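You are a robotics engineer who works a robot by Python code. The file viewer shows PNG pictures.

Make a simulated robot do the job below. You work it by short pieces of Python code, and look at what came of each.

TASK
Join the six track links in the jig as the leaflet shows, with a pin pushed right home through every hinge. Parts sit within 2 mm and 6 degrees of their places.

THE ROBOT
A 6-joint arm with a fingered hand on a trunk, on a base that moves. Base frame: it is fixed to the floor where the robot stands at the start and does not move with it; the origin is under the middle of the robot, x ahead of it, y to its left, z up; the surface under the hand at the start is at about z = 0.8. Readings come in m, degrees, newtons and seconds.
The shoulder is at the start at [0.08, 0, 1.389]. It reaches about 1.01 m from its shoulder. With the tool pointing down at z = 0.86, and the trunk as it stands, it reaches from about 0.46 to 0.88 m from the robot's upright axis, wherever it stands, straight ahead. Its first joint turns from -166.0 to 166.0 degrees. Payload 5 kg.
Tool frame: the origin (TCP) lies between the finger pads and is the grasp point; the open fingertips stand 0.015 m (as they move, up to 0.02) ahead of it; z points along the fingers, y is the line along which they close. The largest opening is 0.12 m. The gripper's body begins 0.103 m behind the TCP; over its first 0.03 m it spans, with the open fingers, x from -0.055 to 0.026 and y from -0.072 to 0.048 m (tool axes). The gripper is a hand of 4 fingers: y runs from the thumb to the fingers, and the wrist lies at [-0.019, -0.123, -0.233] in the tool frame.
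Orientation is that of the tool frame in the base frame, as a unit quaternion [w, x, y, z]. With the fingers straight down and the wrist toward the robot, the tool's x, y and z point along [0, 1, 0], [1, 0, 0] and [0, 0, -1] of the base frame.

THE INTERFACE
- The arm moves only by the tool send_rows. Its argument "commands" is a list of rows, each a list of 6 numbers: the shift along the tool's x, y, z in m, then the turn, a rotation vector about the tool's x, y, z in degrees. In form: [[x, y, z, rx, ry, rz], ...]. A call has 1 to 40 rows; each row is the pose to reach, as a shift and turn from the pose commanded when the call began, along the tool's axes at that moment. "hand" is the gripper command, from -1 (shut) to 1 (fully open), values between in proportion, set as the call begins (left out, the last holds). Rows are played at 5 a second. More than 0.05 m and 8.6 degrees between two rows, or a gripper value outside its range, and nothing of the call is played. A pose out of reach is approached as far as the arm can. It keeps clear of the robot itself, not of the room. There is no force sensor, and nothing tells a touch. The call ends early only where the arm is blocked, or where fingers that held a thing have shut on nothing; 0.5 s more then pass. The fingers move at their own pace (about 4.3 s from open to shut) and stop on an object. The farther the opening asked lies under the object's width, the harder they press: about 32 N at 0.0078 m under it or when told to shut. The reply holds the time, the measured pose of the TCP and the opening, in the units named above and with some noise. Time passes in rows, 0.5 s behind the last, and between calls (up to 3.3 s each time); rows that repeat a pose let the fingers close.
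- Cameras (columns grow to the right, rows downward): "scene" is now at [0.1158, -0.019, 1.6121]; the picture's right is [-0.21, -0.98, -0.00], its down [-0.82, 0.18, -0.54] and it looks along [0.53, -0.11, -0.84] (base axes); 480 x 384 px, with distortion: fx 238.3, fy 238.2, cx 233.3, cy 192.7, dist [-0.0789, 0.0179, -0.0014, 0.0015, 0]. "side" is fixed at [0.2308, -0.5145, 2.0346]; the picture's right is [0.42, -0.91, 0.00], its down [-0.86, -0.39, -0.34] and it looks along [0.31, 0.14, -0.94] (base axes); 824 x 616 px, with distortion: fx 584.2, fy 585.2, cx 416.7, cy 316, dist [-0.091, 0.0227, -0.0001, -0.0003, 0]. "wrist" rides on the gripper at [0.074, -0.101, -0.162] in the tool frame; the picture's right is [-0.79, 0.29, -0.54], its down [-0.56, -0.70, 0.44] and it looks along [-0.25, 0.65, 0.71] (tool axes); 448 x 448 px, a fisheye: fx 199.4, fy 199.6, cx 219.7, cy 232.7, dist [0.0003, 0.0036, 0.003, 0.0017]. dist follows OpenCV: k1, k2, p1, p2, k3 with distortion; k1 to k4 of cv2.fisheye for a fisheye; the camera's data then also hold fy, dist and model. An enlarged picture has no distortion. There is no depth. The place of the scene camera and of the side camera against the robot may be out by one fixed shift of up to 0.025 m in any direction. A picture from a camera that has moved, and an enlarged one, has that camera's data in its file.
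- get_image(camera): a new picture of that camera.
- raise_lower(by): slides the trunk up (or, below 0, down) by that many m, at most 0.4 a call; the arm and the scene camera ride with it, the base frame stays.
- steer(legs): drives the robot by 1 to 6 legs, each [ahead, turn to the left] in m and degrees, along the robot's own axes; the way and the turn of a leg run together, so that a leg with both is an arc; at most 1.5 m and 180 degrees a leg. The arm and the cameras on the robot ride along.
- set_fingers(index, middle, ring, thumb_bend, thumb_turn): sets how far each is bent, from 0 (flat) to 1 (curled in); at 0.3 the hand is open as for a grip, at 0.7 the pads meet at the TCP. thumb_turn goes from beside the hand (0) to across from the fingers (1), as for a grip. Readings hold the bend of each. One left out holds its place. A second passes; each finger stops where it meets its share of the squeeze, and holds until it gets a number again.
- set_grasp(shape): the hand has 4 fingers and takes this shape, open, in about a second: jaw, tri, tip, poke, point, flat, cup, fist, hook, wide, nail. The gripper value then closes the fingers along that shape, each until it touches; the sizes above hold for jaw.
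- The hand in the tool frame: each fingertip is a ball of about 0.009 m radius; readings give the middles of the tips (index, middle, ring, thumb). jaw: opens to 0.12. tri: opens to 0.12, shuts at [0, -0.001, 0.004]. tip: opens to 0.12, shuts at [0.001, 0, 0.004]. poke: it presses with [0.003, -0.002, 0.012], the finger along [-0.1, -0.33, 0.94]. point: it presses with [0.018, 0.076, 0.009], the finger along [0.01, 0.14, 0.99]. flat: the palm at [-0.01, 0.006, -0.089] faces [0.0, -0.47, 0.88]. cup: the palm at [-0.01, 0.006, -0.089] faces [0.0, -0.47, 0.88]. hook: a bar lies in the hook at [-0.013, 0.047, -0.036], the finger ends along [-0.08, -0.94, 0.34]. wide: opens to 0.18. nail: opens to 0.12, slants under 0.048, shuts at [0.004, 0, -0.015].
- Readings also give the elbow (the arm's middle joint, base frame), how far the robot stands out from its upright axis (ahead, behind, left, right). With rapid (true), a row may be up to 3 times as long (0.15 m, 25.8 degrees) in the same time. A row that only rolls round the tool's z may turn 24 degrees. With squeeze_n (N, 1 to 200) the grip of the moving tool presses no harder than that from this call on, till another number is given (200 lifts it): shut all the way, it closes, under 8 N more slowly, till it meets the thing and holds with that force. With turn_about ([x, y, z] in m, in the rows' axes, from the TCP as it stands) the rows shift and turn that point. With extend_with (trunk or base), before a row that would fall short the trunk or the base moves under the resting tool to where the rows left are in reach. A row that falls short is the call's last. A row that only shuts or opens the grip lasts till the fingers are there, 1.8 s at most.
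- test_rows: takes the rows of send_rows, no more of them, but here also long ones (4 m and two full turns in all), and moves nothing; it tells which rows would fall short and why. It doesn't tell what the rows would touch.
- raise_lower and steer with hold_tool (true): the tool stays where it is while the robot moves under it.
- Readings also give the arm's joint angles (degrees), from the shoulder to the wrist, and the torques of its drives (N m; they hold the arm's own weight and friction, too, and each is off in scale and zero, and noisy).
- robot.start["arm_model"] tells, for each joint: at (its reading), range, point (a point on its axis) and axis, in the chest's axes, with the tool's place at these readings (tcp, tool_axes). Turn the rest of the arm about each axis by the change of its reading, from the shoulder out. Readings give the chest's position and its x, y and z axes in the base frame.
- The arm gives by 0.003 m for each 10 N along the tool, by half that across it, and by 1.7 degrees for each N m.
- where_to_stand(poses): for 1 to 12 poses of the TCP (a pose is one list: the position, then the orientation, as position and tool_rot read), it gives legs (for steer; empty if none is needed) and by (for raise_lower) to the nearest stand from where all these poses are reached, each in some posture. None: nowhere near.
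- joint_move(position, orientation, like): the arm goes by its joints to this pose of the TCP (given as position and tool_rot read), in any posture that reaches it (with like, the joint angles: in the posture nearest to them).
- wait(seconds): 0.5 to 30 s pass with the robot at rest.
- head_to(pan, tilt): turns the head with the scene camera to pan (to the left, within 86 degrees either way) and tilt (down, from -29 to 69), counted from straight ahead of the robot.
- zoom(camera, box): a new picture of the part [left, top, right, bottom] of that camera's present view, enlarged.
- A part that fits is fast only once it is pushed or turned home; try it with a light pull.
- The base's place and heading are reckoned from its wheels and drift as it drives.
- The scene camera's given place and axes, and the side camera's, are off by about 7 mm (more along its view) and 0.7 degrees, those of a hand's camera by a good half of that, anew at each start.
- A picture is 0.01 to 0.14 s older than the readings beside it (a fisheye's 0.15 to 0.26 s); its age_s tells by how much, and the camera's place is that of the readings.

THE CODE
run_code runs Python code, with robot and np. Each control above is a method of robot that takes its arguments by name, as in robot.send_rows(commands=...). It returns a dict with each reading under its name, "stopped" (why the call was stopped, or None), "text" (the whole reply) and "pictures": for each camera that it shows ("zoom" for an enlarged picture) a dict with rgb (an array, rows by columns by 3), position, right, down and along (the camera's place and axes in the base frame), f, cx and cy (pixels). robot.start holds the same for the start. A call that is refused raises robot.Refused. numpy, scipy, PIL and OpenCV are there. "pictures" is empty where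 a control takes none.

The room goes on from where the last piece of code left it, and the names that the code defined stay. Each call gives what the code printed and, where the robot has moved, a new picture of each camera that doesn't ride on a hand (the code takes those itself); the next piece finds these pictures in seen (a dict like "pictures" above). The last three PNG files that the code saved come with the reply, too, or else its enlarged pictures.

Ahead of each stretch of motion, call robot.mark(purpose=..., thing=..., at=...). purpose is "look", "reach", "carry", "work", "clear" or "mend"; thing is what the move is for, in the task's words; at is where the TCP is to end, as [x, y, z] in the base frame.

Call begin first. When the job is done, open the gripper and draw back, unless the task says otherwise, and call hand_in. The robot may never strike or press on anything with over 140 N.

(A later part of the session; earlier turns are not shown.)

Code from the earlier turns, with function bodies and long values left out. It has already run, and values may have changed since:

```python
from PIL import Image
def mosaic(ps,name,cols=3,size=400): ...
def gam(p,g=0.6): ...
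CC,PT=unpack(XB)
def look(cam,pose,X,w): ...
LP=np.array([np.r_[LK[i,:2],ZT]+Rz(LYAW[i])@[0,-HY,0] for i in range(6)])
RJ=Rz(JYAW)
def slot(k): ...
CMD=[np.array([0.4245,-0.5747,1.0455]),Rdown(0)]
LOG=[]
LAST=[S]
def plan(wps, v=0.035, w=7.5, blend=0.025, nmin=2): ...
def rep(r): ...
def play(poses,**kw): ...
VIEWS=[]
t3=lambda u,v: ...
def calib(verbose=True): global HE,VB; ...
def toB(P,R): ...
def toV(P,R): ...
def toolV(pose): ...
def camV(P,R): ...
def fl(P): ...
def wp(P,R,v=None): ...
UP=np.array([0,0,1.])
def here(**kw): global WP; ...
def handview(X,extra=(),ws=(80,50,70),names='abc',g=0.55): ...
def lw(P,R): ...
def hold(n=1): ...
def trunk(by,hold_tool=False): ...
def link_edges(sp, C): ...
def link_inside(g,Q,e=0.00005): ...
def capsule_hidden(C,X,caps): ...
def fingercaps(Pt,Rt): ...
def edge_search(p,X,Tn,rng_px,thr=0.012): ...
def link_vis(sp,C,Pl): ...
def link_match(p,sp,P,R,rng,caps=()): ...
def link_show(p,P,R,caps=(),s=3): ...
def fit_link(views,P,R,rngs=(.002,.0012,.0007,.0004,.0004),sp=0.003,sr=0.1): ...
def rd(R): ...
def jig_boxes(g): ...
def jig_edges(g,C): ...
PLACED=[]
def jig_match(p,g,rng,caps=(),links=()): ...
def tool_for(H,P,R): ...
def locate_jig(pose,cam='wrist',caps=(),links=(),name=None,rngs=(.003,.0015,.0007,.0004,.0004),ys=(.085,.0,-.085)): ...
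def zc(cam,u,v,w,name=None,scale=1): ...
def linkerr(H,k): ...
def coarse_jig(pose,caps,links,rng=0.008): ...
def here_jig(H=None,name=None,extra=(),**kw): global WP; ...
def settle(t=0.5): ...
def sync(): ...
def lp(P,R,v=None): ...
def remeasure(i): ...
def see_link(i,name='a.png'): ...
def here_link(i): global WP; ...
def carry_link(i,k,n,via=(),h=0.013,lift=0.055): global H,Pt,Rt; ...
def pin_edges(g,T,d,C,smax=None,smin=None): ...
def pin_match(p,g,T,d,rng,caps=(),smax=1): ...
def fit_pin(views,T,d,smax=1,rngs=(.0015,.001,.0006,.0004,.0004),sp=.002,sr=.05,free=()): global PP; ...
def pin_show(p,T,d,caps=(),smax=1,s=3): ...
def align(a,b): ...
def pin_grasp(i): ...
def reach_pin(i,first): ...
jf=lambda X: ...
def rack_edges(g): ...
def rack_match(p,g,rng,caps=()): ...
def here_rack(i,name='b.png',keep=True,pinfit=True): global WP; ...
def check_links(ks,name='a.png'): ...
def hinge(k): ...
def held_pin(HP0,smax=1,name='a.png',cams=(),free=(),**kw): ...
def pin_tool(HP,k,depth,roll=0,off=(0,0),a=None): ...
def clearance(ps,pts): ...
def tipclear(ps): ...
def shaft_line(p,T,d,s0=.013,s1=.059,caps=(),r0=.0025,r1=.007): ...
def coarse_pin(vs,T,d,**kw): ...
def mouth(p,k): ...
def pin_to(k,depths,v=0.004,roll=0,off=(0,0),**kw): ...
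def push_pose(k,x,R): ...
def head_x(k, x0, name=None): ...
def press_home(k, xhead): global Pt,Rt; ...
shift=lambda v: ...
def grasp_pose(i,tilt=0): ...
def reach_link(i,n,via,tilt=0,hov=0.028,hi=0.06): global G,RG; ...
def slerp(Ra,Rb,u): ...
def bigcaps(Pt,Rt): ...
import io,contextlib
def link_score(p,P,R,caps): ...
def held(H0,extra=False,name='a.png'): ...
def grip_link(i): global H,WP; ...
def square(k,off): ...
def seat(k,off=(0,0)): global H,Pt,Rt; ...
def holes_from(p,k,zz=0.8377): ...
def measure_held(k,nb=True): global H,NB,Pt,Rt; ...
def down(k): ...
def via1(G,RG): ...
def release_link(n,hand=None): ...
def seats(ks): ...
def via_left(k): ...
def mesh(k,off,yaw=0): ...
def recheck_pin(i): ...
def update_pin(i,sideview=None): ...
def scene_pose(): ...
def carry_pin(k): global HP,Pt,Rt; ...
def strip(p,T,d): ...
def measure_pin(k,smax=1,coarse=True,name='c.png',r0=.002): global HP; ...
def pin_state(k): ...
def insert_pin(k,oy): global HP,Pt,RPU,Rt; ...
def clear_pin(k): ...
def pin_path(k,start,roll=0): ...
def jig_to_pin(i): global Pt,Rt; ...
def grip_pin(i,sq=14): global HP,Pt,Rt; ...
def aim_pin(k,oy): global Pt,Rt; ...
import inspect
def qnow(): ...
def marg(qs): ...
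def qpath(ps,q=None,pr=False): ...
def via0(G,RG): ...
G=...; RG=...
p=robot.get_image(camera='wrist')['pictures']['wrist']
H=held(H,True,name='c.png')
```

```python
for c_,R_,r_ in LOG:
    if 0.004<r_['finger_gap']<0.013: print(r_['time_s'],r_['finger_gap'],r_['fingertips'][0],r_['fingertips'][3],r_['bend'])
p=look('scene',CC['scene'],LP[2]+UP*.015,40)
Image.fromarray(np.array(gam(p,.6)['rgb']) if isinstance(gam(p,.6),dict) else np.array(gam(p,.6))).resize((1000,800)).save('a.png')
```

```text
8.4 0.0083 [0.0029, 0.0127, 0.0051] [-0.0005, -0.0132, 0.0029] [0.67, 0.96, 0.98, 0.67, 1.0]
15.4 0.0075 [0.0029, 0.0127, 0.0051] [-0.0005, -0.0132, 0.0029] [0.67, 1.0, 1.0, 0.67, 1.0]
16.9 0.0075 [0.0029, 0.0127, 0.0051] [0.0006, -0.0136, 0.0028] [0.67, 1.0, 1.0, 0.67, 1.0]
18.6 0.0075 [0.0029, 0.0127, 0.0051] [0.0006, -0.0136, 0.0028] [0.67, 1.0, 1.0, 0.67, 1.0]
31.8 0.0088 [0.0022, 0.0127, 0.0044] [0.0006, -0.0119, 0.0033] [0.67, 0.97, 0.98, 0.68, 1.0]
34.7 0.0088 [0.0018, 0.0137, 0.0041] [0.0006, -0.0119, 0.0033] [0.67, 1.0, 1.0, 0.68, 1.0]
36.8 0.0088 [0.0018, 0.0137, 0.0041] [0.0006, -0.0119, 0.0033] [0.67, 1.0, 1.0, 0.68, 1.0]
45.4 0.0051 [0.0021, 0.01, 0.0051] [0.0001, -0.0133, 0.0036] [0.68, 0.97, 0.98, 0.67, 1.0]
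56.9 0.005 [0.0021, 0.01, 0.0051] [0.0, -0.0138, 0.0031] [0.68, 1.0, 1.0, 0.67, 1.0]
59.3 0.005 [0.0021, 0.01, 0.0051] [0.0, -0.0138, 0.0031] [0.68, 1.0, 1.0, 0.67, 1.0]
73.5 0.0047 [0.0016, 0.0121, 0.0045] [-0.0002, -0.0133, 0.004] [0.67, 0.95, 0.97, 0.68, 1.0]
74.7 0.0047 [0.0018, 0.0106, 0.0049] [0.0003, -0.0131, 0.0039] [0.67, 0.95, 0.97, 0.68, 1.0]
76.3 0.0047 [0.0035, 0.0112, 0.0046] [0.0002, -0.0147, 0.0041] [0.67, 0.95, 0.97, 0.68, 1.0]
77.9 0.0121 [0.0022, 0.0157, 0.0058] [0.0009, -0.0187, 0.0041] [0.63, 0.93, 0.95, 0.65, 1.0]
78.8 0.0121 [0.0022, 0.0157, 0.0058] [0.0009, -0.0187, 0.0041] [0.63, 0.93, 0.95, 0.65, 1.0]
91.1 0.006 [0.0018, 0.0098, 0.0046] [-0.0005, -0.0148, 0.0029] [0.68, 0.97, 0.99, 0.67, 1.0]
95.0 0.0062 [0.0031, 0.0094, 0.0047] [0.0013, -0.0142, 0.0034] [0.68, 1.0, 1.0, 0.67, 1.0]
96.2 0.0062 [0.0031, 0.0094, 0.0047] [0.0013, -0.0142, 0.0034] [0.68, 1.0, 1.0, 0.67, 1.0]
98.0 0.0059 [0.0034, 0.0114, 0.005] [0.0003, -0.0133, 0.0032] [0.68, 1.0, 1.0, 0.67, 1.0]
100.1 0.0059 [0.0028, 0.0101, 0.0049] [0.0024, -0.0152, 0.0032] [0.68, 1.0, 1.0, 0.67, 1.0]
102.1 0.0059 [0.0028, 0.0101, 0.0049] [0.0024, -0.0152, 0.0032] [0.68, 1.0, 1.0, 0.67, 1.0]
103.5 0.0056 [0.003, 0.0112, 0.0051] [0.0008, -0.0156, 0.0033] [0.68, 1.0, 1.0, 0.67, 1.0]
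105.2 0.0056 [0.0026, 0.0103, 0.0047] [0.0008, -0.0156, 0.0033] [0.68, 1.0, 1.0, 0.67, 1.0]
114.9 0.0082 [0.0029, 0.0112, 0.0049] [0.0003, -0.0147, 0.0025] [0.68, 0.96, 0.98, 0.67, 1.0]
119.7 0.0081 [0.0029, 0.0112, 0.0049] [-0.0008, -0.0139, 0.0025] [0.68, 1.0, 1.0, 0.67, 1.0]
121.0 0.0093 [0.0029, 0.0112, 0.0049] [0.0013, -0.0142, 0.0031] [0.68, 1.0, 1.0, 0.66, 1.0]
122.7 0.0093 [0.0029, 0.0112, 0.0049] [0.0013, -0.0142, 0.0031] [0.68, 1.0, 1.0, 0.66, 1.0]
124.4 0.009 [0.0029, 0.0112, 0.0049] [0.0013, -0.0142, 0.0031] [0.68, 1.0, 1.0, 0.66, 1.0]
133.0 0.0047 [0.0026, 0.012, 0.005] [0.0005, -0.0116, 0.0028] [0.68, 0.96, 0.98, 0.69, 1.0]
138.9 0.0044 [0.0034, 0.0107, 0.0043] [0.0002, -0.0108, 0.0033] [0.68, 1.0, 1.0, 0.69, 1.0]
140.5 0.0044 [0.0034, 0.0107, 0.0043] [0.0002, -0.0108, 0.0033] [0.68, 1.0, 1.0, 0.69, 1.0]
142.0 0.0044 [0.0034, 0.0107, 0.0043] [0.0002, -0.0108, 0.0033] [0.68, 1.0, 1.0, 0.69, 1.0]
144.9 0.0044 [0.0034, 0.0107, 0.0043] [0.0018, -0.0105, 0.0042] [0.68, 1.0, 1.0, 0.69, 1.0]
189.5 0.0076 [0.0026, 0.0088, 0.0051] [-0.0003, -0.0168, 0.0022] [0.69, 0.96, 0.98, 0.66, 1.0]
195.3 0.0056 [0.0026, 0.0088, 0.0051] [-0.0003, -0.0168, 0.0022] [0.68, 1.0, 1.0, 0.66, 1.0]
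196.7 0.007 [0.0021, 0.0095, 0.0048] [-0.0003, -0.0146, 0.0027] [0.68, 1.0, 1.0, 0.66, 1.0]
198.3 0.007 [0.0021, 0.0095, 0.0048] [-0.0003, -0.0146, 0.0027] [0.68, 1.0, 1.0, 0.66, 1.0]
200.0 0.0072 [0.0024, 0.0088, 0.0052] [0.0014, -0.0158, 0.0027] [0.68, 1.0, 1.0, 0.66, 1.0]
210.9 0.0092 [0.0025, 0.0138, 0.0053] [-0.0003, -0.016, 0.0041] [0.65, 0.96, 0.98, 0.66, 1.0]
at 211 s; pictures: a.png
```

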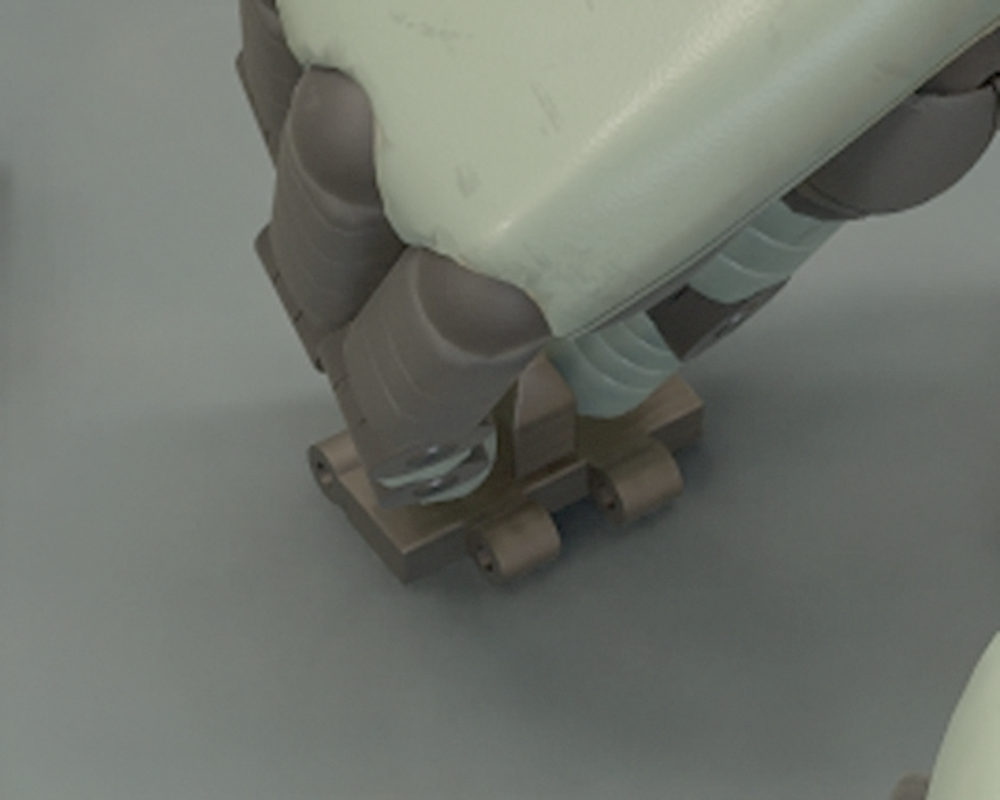

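```python
robot.mark(purpose='reach',thing='track link 6',at=fl(CMD[0]+UP*0.0013))
play(plan([(CMD[0]+UP*0.0013,CMD[1],0.002)]),hand=-1,squeeze_n=14)
G=G+UP*0.0013; WP=camV(G,RG)
H=held((H[0]-RG.T@UP*0.0013,H[1]),True,name='c.png')
p=look('scene',CC['scene'],LP[2]+UP*.015,40)
mosaic([gam(p,.6)],'a.png',1,800)
```

```text
t 212.3 stopped None pos [0.7475, -0.1156, 0.8254] d(mm) [-0.6 -2.   1.1] drot [ 0.24  0.06 -0.19] gap 0.0094
  q [21.5, 54.7, 0.0, 38.4, 41.7, -103.2, -134.0] tq [-1.02, 30.03, 2.78, 9.97, 1.41, -0.19, 0.29] chest [-0.0002, -0.0003, 1.2716] 
  tips [[0.0018, 0.0108, 0.0034], [-0.0104, -0.003, -0.0688], [-0.0329, -0.0049, -0.0783], [-0.0004, -0.0141, 0.0024]]
scores [128, 128, 129, 127, 51, 55, 48, 57]
fit n 235 med 0.5 sd [0.06 0.08 0.08 0.1  0.12 0.07]
in hand [ 7.29 -2.26 22.24] change [-0.09 -0.27 -0.72] [ 1.07  0.11 -0.69]
at 212 s; pictures: scene, side, c.png, a.png
```

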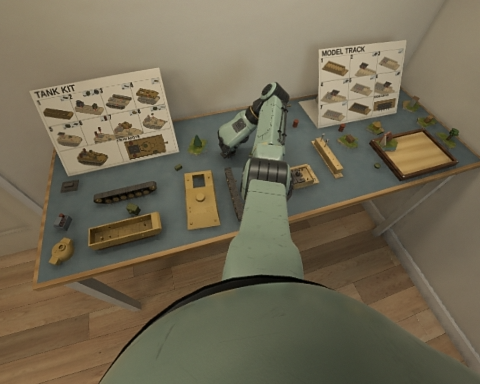

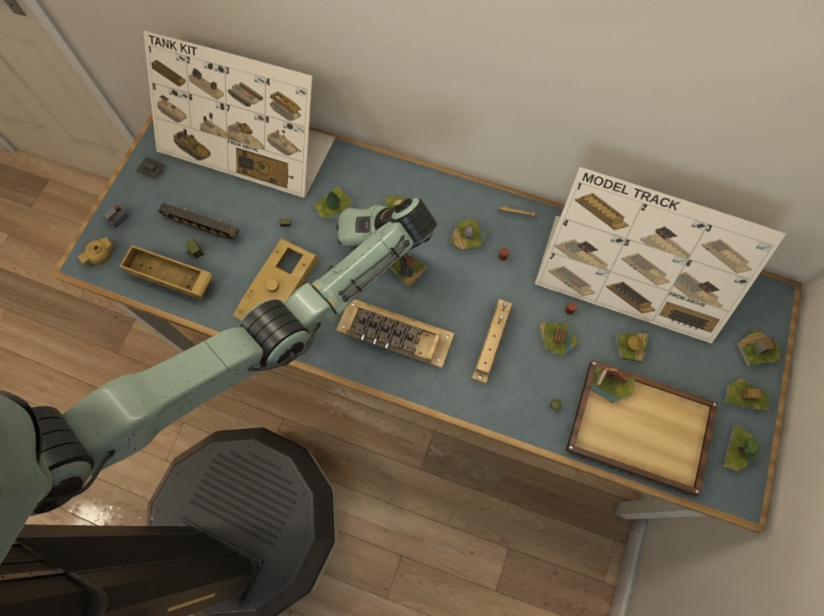

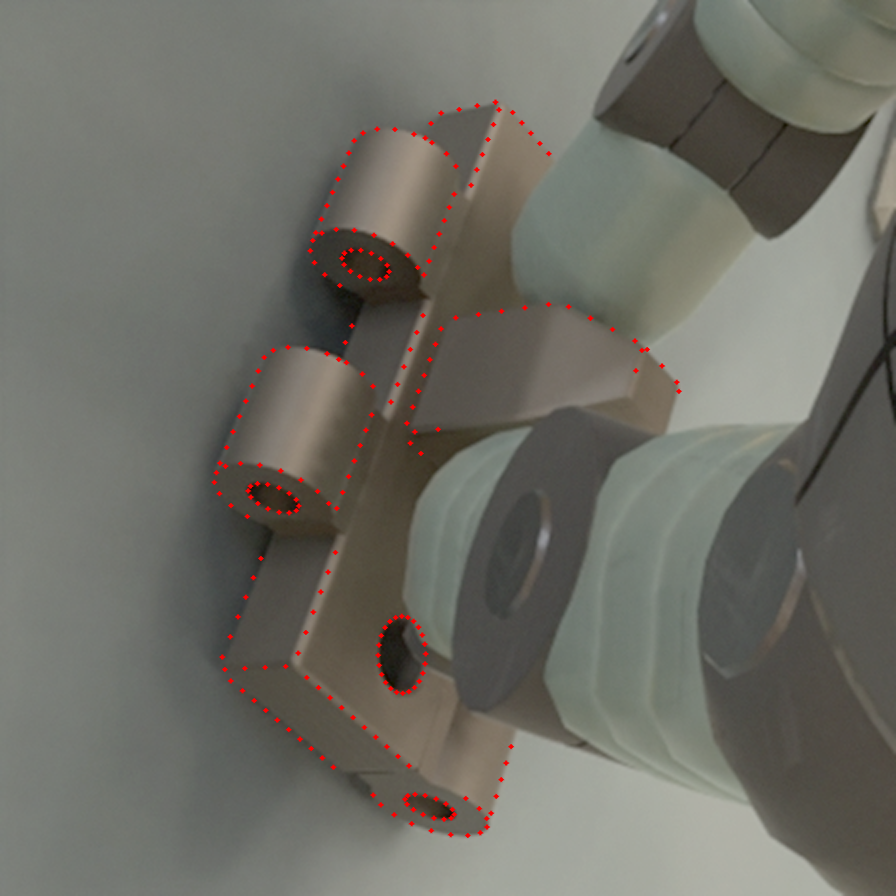

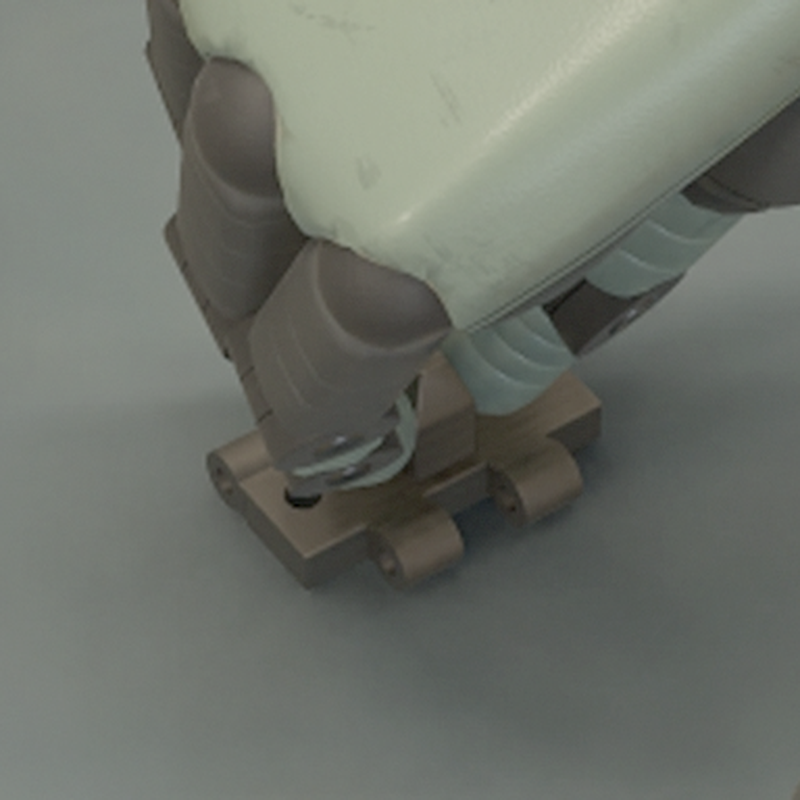

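```python
H=held(H,True,name='c.png')
```

```text
scores [128, 130, 129, 128, 63, 49, 42, 49]
fit n 236 med 0.52 sd [0.07 0.08 0.08 0.1  0.12 0.07]
in hand [ 7.26 -2.07 22.54] change [-0.04  0.19  0.3 ] [-0.01 -0.07  0.05]
at 212 s; pictures: c.png
```

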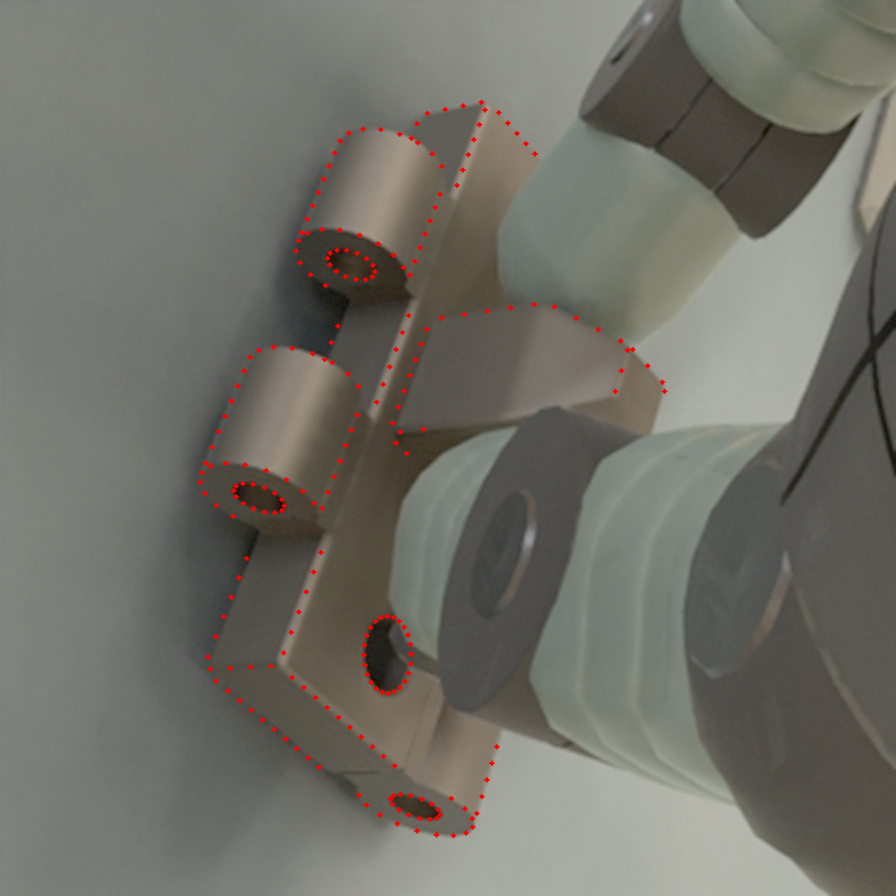

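```python
settle(); rep(LAST[0]); H=held(H,True,name='c.png')
```

```text
t 212.8 stopped None pos [0.7475, -0.1154, 0.8257] d(mm) [-0.6 -1.8  1.4] drot [ 0.24  0.06 -0.19] gap 0.0099
  q [21.5, 54.7, 0.0, 38.4, 41.7, -103.2, -134.0] tq [-1.02, 29.94, 2.63, 9.9, 1.39, -0.32, 0.35] chest [-0.0003, -0.0003, 1.2716] 
  tips [[0.003, 0.0102, 0.0055], [-0.0104, -0.003, -0.0688], [-0.0329, -0.0049, -0.0783], [-0.0004, -0.0141, 0.0024]]
scores [129, 132, 132, 131, 49, 44, 60, 57]
fit n 231 med 0.51 sd [0.07 0.09 0.08 0.1  0.12 0.08]
in hand [ 8.34 -1.41 22.35] change [ 1.09  0.66 -0.19] [-0.98  0.3  -1.54]
at 213 s; pictures: scene, side, c.png
```

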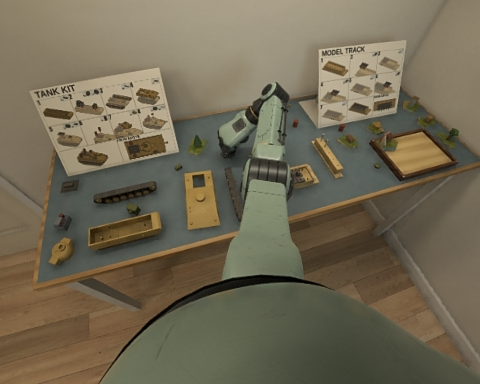

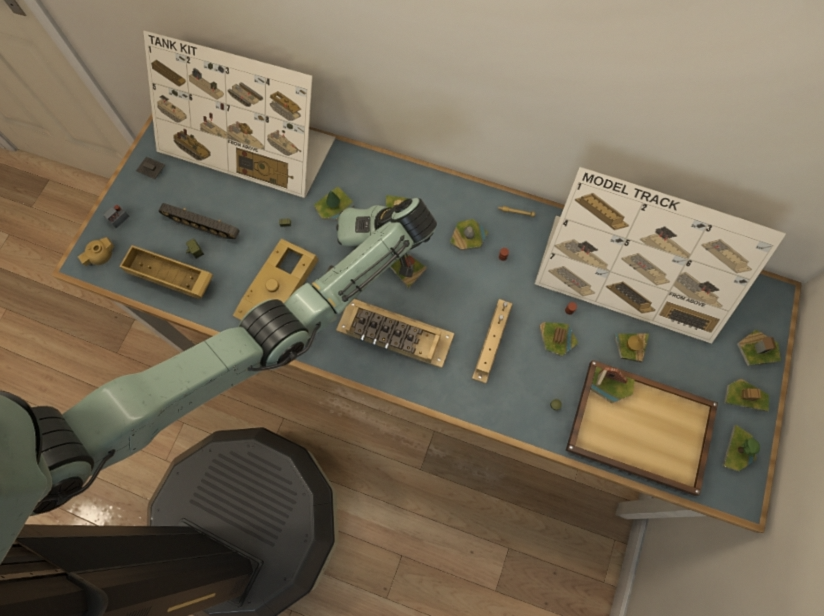

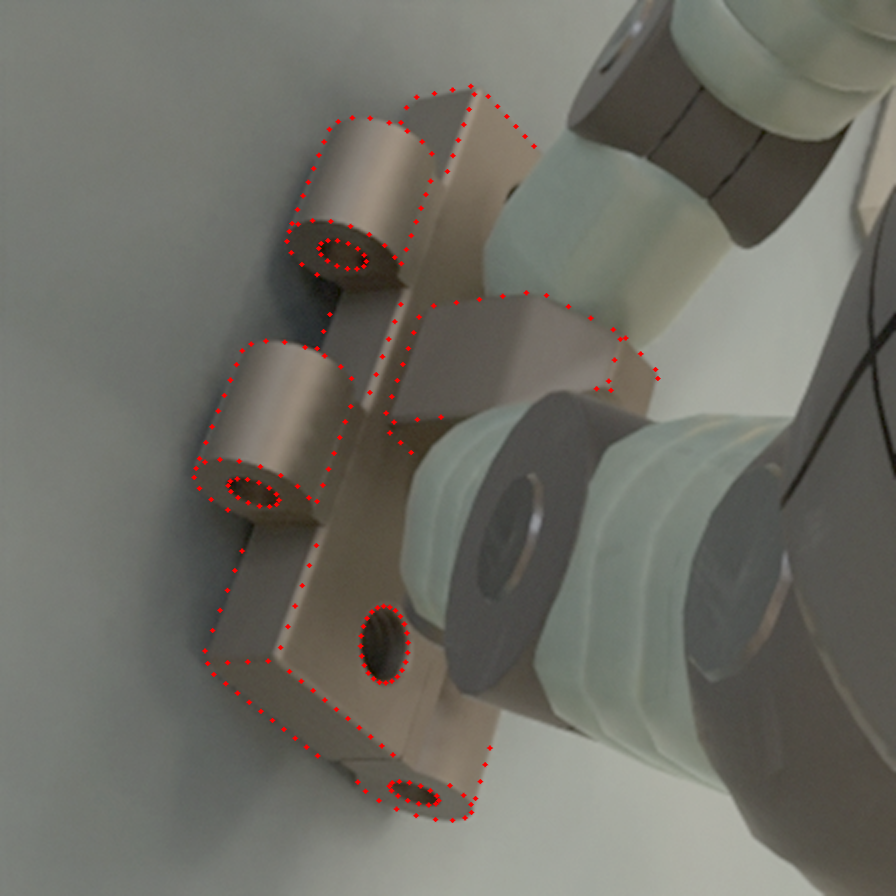

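```python
GP,RP=tool_for(H,slot(5),RJ)
v5=[wp(GP+UP*0.044+RJ@[0.006,0.002,0],RP)]
ps=plan([(CMD[0]+UP*0.066,CMD[1],0.02)]+v5+[wp(GP+UP*0.032-RJ[:,1]*0.006,RP),wp(GP+UP*0.0135,RP,0.008)]); m_=marg(qpath(ps)); print(m_); assert m_.min()>=2
carry_link(2,5,6,via=v5,lift=0.066,h=0.0135)
```

```text
[11.  9.  7.  5.  4.  5.  6.  8.  9. 11. 13. 15. 16. 18. 20. 21. 22. 23. 24. 26. 27. 28. 28.]
test 23 every row is in reach
fingertips at the last pose, as now bent (base frame): [[0.584, -0.346, 0.867], [0.567, -0.331, 0.94], [0.565, -0.348, 0.957], [0.559, -0.349, 0.869]]
t 217.7 stopped None pos [0.5738, -0.3482, 0.871] d(mm) [ 1.6 -1.1 -0.5] drot [ 0.    0.21 -0.01] gap 0.0087
  q [37.9, 19.5, 0.0, 110.7, 9.7, -87.0, -44.4] tq [-0.91, 19.84, 2.7, 10.99, 0.47, 1.68, 0.31] chest [-0.0003, -0.0003, 1.2716] 
  tips [[0.0017, 0.0112, 0.0059], [-0.0104, -0.003, -0.0688], [-0.0329, -0.0049, -0.0783], [-0.0004, -0.0141, 0.0024]]
coarse [14.0489 -0.0003  0.006 ]
jig fit n 169 med 0.28 sd [0.29 0.27 0.28 0.07 0.1  0.04]
 toolV [ 0.5732 -0.3447  0.8666] err mm [-0.5   7.41 -0.82] deg [-0.08 -0.64  0.  ]
scores [155, 155, 49]
fit n 236 med 0.3 sd [0.06 0.08 0.07 0.11 0.07 0.07]
in hand [ 7.92 -1.69 22.96] change [-0.42 -0.28  0.61] [ 0.08 -0.62  1.17]
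link vs slot (mm, jig axes) [ 0.06  6.76 12.26] deg [-0.72 -0.98 -1.13]
slot 4 hole [ 0.5  -0.63] peg [-0.04 -0.13]
slot 4 hole [-0.37  0.67] peg [0.13 1.18]
at 218 s; pictures: scene, side, a.png
```

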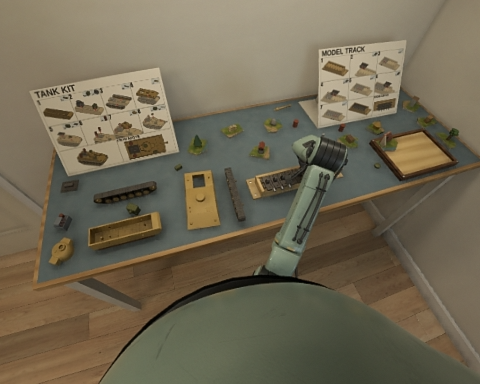

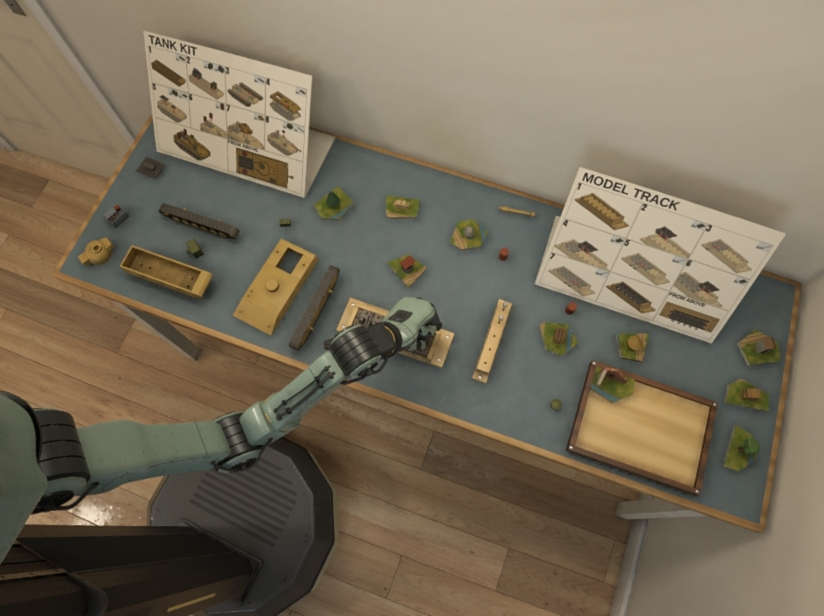

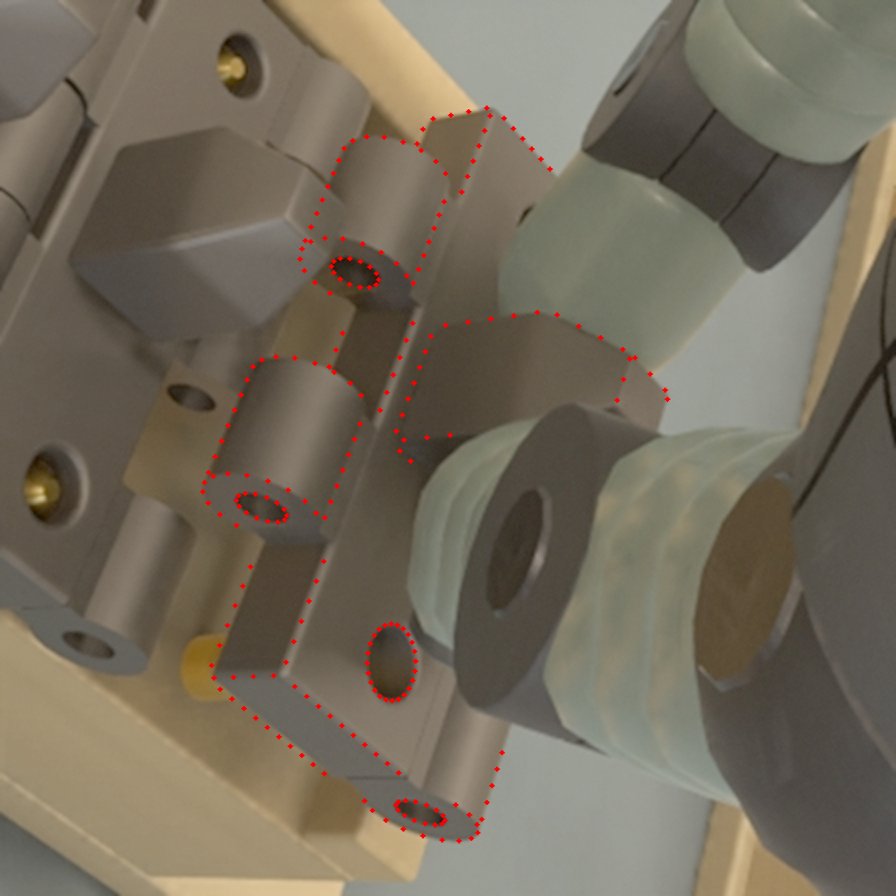

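```python
VIEWS.pop()
coarse_jig.__defaults__=(0.0014,)
Pt,Rt=here_jig(H,name='b.png',ys=(.04,-.03,-.095)); H=held(H); linkerr(H,5)
NB=holes_from(look('wrist',WP,slot(4)+UP*.008,64),4)
def nb_fit(k,name='c.png'):
    Pt,Rt=toolV(WP); Ph,Rh=Pt+Rt@H[0],Rt@H[1]
    caps=fingercaps(Pt,Rt)+[(Ph+Rh@[-.026,0,.004],Ph+Rh@[.026,0,.004],.011,.011),(Ph+Rh@[-.015,.0145,.004],Ph+Rh@[.015,.0145,.004],.0065,.0065)]
    p=look('wrist',WP,slot(k)+UP*.008,76)
    P,R=fit_link([(p,caps)],slot(k)+RJ@[.0003,0,0],RJ.copy(),rngs=(.0012,.0008,.0005,.0004,.0004),sr=0.005); Image.fromarray(link_show(p,P,R,caps,2)).save(name)
    print('neighbour vs slot',np.round(RJ.T@(P-slot(k))*1000,2),rd(RJ.T@R)); return P,R
nb_fit(4);
```

```text
coarse [13.5734  0.      0.0007]
jig fit n 252 med 0.26 sd [0.22 0.3  0.23 0.07 0.07 0.05]
 toolV [ 0.5742 -0.3519  0.8672] err mm [ 0.52  0.12 -0.13] deg [-0.24  0.32 -0.05]
scores [157, 156, 156]
fit n 235 med 0.29 sd [0.06 0.09 0.07 0.11 0.07 0.07]
in hand [ 7.94 -1.7  22.93] change [ 0.02 -0.01 -0.03] [-0.02  0.03 -0.02]
link vs slot (mm, jig axes) [ 0.08 -0.59 12.99] deg [-0.79 -0.02 -1.16]
slot 4 hole [0.28 0.13] peg [0.06 0.15]
slot 4 hole [ 0.29 -0.05] peg [-0.1   0.26]
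fit n 270 med 0.42 sd [0.07 0.08 0.09 0.11 0.06 0.07]
neighbour vs slot [0.05 0.26 0.14] [-0.3   0.17 -0.43]
at 218 s; pictures: b.png, a.png, c.png
```

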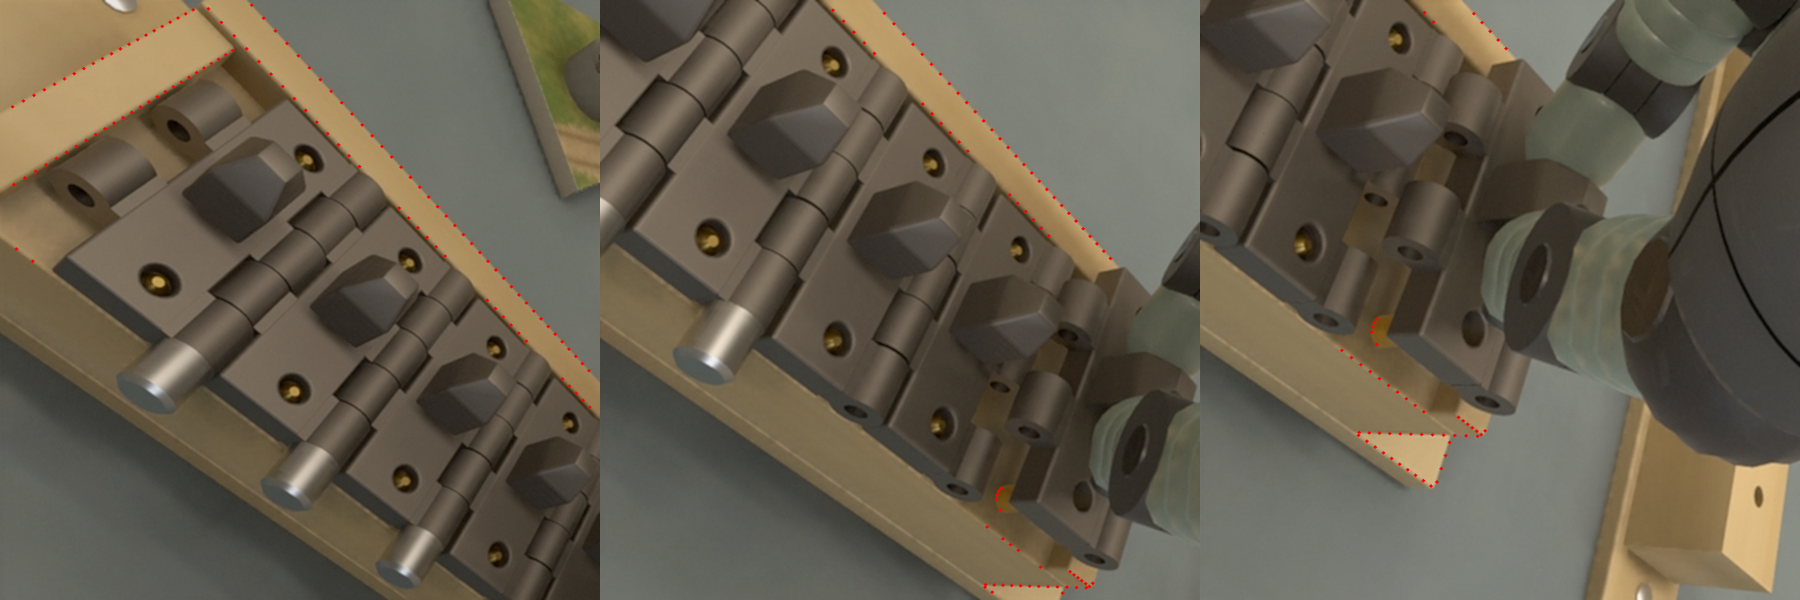

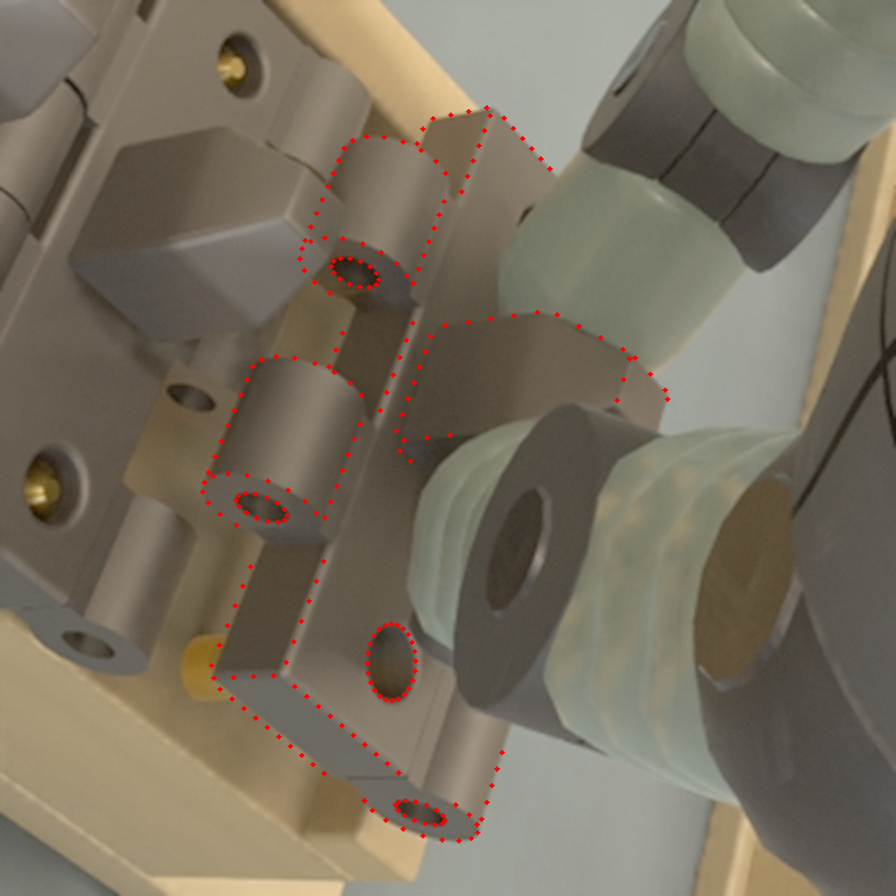

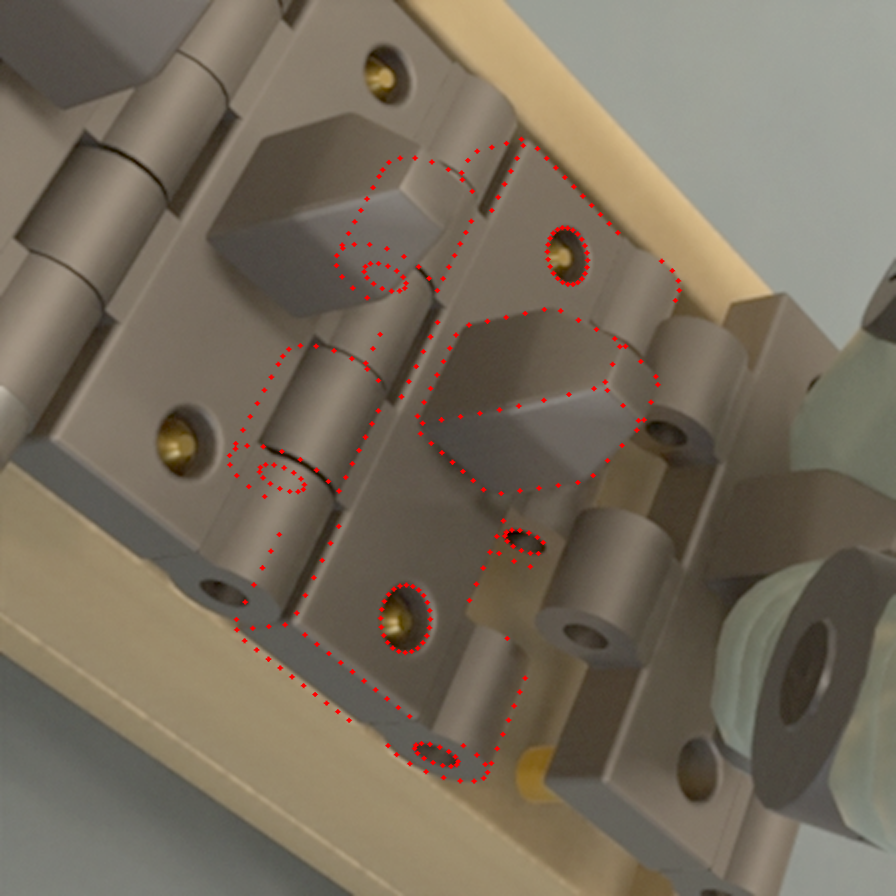

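```python
LJD=locate_jig.__defaults__; locate_jig.__defaults__=LJD[:-1]+((.04,-.03,-.095),)
off=(0.0001,0.0)
print(square(5,off)); nb_fit(4);
```

```text
t 218.9 stopped None pos [0.5717, -0.3474, 0.869] d(mm) [-0.5 -0.6 -0.3] drot [-0.06 -0.08 -0.2 ] gap 0.0087
  q [38.6, 19.5, 0.0, 110.3, 11.2, -87.2, -45.1] tq [-0.8, 19.73, 2.35, 10.59, 0.53, 1.67, 0.22] chest [-0.0003, -0.0004, 1.2716] 
  tips [[0.0017, 0.0112, 0.0059], [-0.0104, -0.003, -0.0688], [-0.0329, -0.0049, -0.0783], [-0.0004, -0.0141, 0.0024]]
coarse [13.5145  0.      0.0014]
jig fit n 217 med 0.36 sd [0.22 0.38 0.32 0.09 0.09 0.06]
 toolV [ 0.5735 -0.3505  0.8655] err mm [-0.2   1.26  0.26] deg [-0.24  0.38 -0.4 ]
scores [147, 148, 148]
fit n 227 med 0.33 sd [0.07 0.09 0.08 0.12 0.07 0.08]
in hand [ 7.96 -1.73 22.94] change [ 0.02 -0.04  0.01] [ 0.1   0.05 -0.04]
link vs slot (mm, jig axes) [-0.6   1.21 11.17] deg [ 0.06  0.15 -0.35]
slot 4 hole [0.41 0.69] peg [0.12 0.63]
slot 4 hole [0.33 0.6 ] peg [-0.08  0.9 ]
(np.float64(0.001398197838605854), np.float64(0.39032749547148865))
fit n 264 med 0.4 sd [0.07 0.07 0.1  0.09 0.06 0.06]
neighbour vs slot [-0.21  1.15  0.5 ] [-0.18  0.51 -0.42]
at 219 s; pictures: scene, side, a.png, c.png
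```

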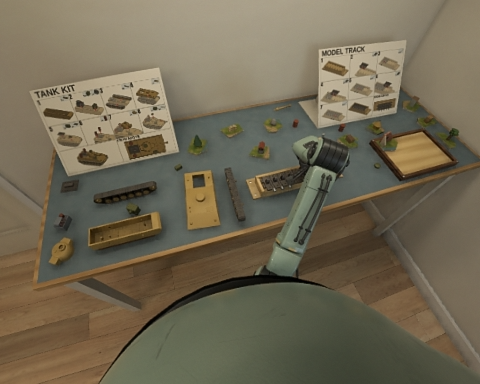

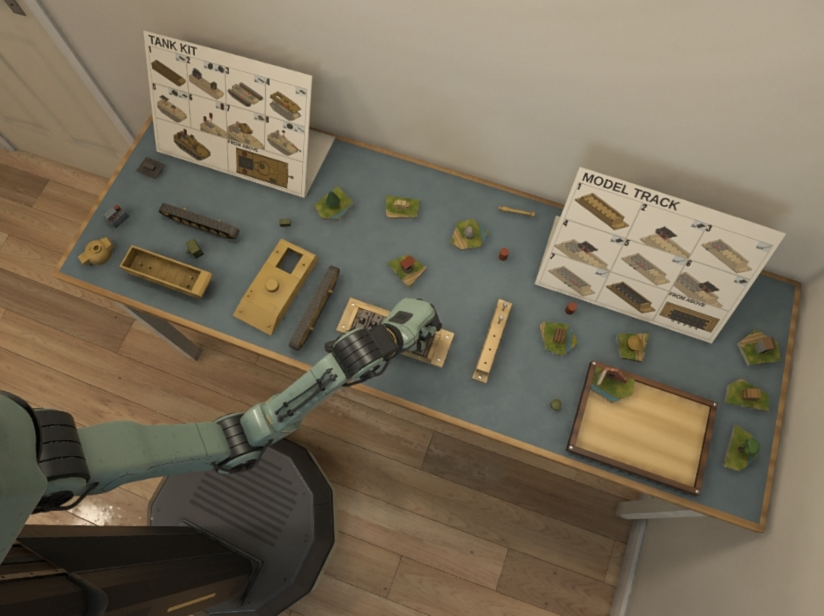

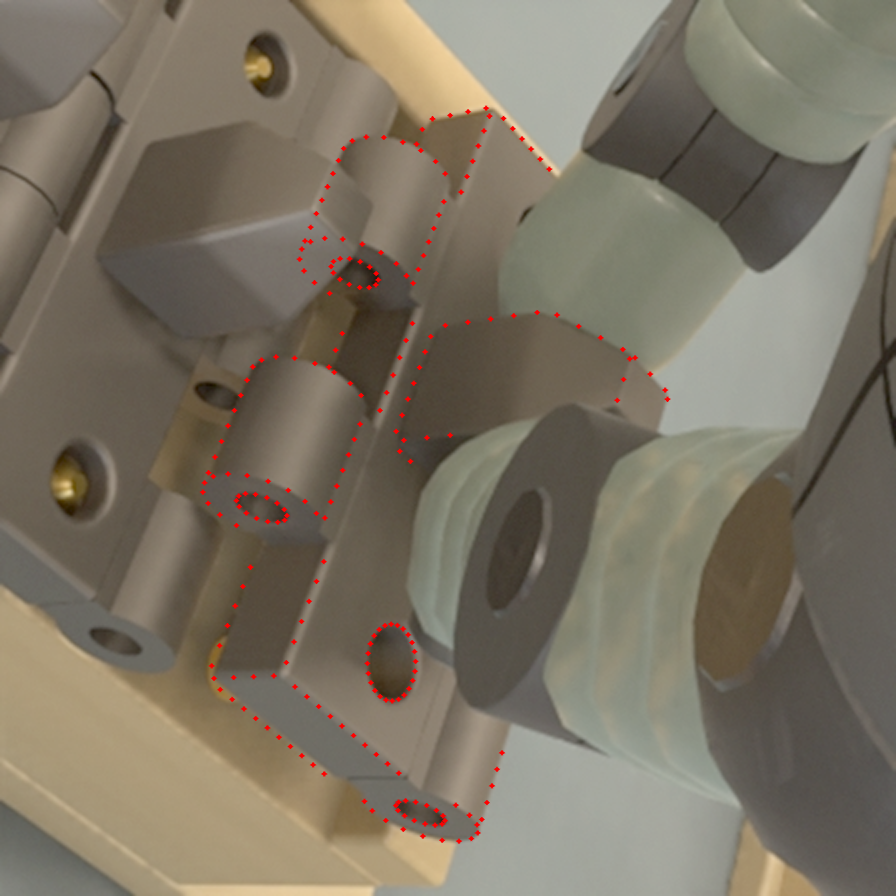

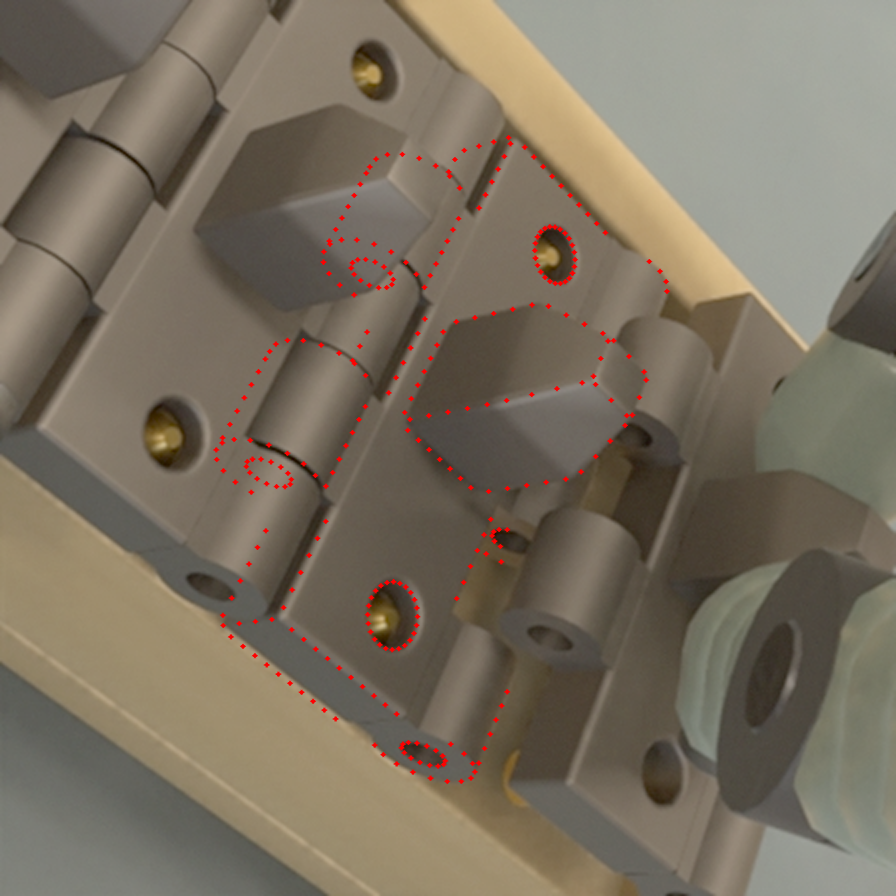

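```python
VIEWS.pop()
coarse_jig.__defaults__=(0.0,)
def horncaps(k): return [(slot(k)+RJ@[0,.001,.012],slot(k)+RJ@[0,.001,.0235],.0085,.006)]
def rel_meas(k,n=3,mesh_=False):
    global H,Pt,Rt,WP
    with contextlib.redirect_stdout(io.StringIO()): Pt,Rt=here_jig(H); VIEWS.pop()
    o=[]
    for it in range(n):
        with contextlib.redirect_stdout(io.StringIO()):
            caps=fingercaps(Pt,Rt)+horncaps(k-1); P,R=Pt+Rt@H[0],Rt@H[1]
            p=look('wrist',WP,P+R@[0,0,.008],66+it*3); P,R=fit_link([(p,caps)],P,R,rngs=(.001,.0006,.0004,.0004),sr=.03); H=(Rt.T@(P-Pt),Rt.T@R)
            Image.fromarray(link_show(p,P,R,caps,2)).save('a.png')
            Pn,Rn=nb_fit(k-1)
        e=Rn.T@(P+R@[0,.014,.004]-Pn)-[0,-.014,.004]; o.append(e)
        print('knuckle rel',np.round(e*1000,2),'deg',rd(Rn.T@R),'| link',np.round(RJ.T@(P-slot(k))*1000,2),rd(RJ.T@R),'nb',np.round(RJ.T@(Pn-slot(k-1))*1000,2))
    return np.mean(o,0)
e=rel_meas(5); print(e*1000)
```

```text
knuckle rel [-0.47  0.1  10.84] deg [ 0.26 -0.3   0.04] | link [-0.23  0.28 10.51] [ 0.19 -0.08 -0.26] nb [ 0.31  0.14 -0.31]
knuckle rel [-0.46  0.07 10.82] deg [ 0.23 -0.38  0.01] | link [-0.26  0.29 10.55] [ 0.15 -0.12 -0.3 ] nb [ 0.28  0.18 -0.26]
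knuckle rel [-0.48  0.06 10.86] deg [ 0.24 -0.34  0.05] | link [-0.29  0.3  10.6 ] [ 0.16 -0.1  -0.27] nb [ 0.27  0.2  -0.24]
[-0.4707  0.0779 10.8431]
at 219 s; pictures: a.png, c.png
```

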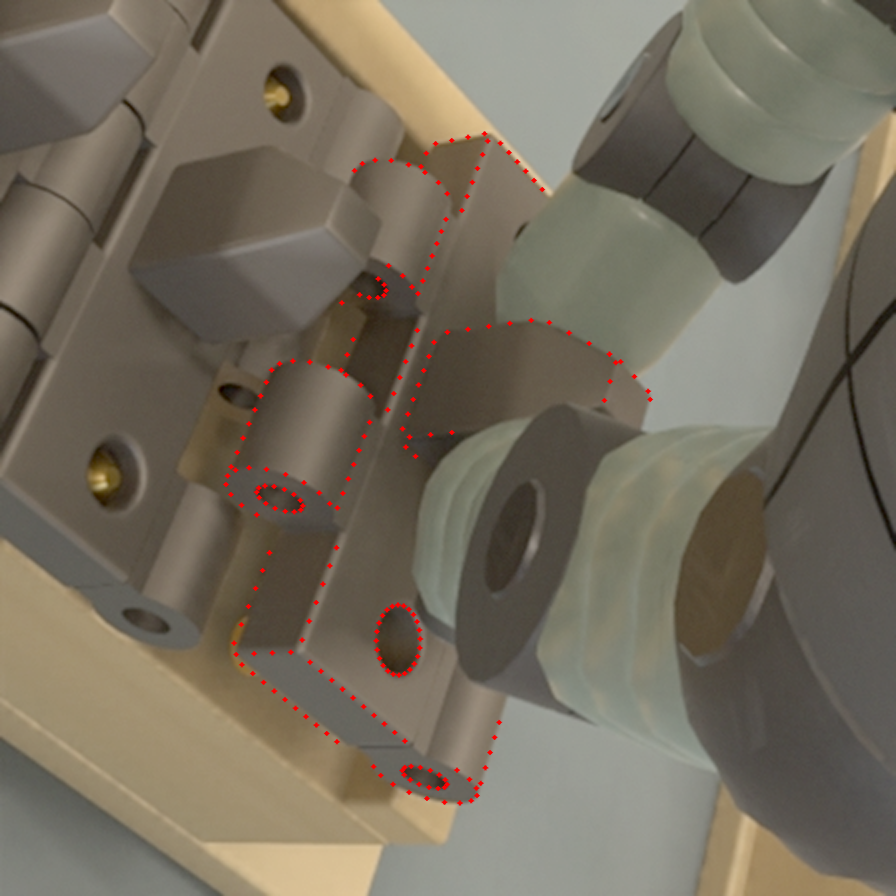

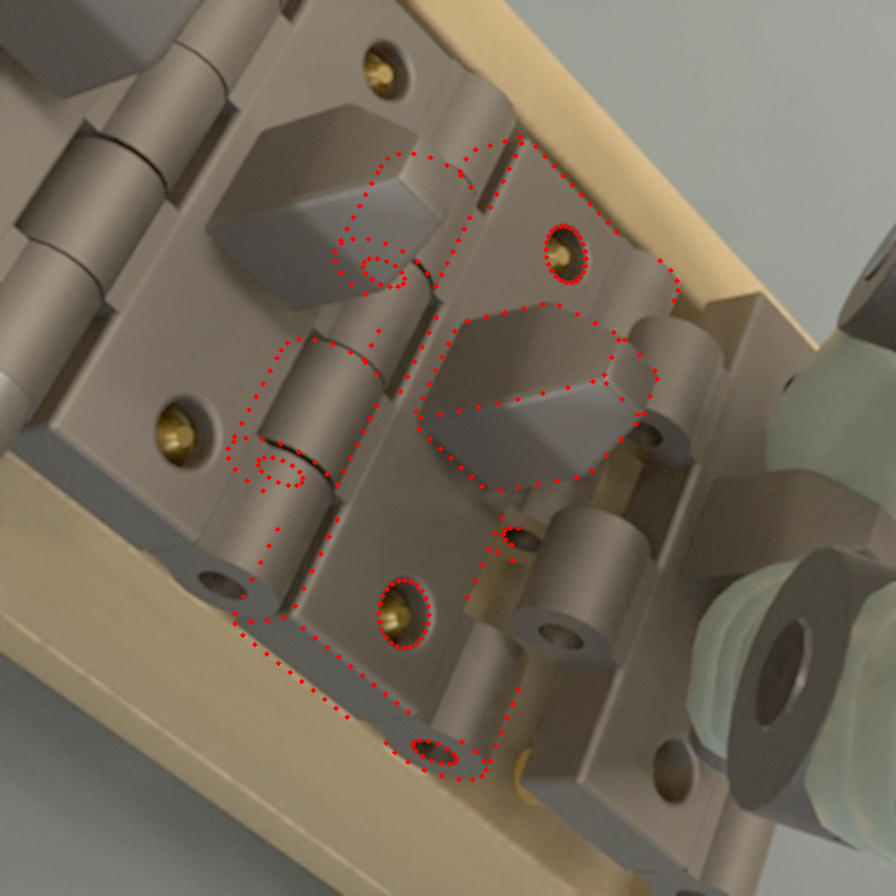

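```python
c_=RJ@[0.0004,-0.0001,0]
play(plan([(CMD[0]+c_-UP*0.0004,CMD[1],0.002),(CMD[0]+c_-UP*0.0042,CMD[1],0.002)])); settle()
e=rel_meas(5,2); print(e*1000)
```

```text
t 220.5 stopped None pos [0.5721, -0.3468, 0.8667] d(mm) [-0.5  0.1  1.6] drot [-0.07 -0.1  -0.28] gap 0.0087
  q [38.5, 19.4, 0.0, 109.9, 11.2, -86.6, -45.1] tq [-0.71, 18.15, 2.4, 10.05, 0.44, 1.2, 0.32] chest [-0.0006, -0.0002, 1.2717] 
  tips [[0.0017, 0.0112, 0.0059], [-0.0104, -0.003, -0.0688], [-0.0329, -0.0049, -0.0783], [-0.0004, -0.0141, 0.0024]]
knuckle rel [ 1.23 -0.15  8.23] deg [-0.22 -1.61  0.02] | link [1.11 0.03 8.11] [ 1.01 -1.39 -0.4 ] nb [-0.06  0.38  0.44]
knuckle rel [ 1.16 -0.1   8.31] deg [-0.2  -1.56  0.01] | link [1.04 0.13 8.18] [ 1.11 -1.31 -0.38] nb [-0.09  0.43  0.46]
[ 1.1931 -0.1237  8.2737]
at 221 s; pictures: scene, side, a.png, c.png
```

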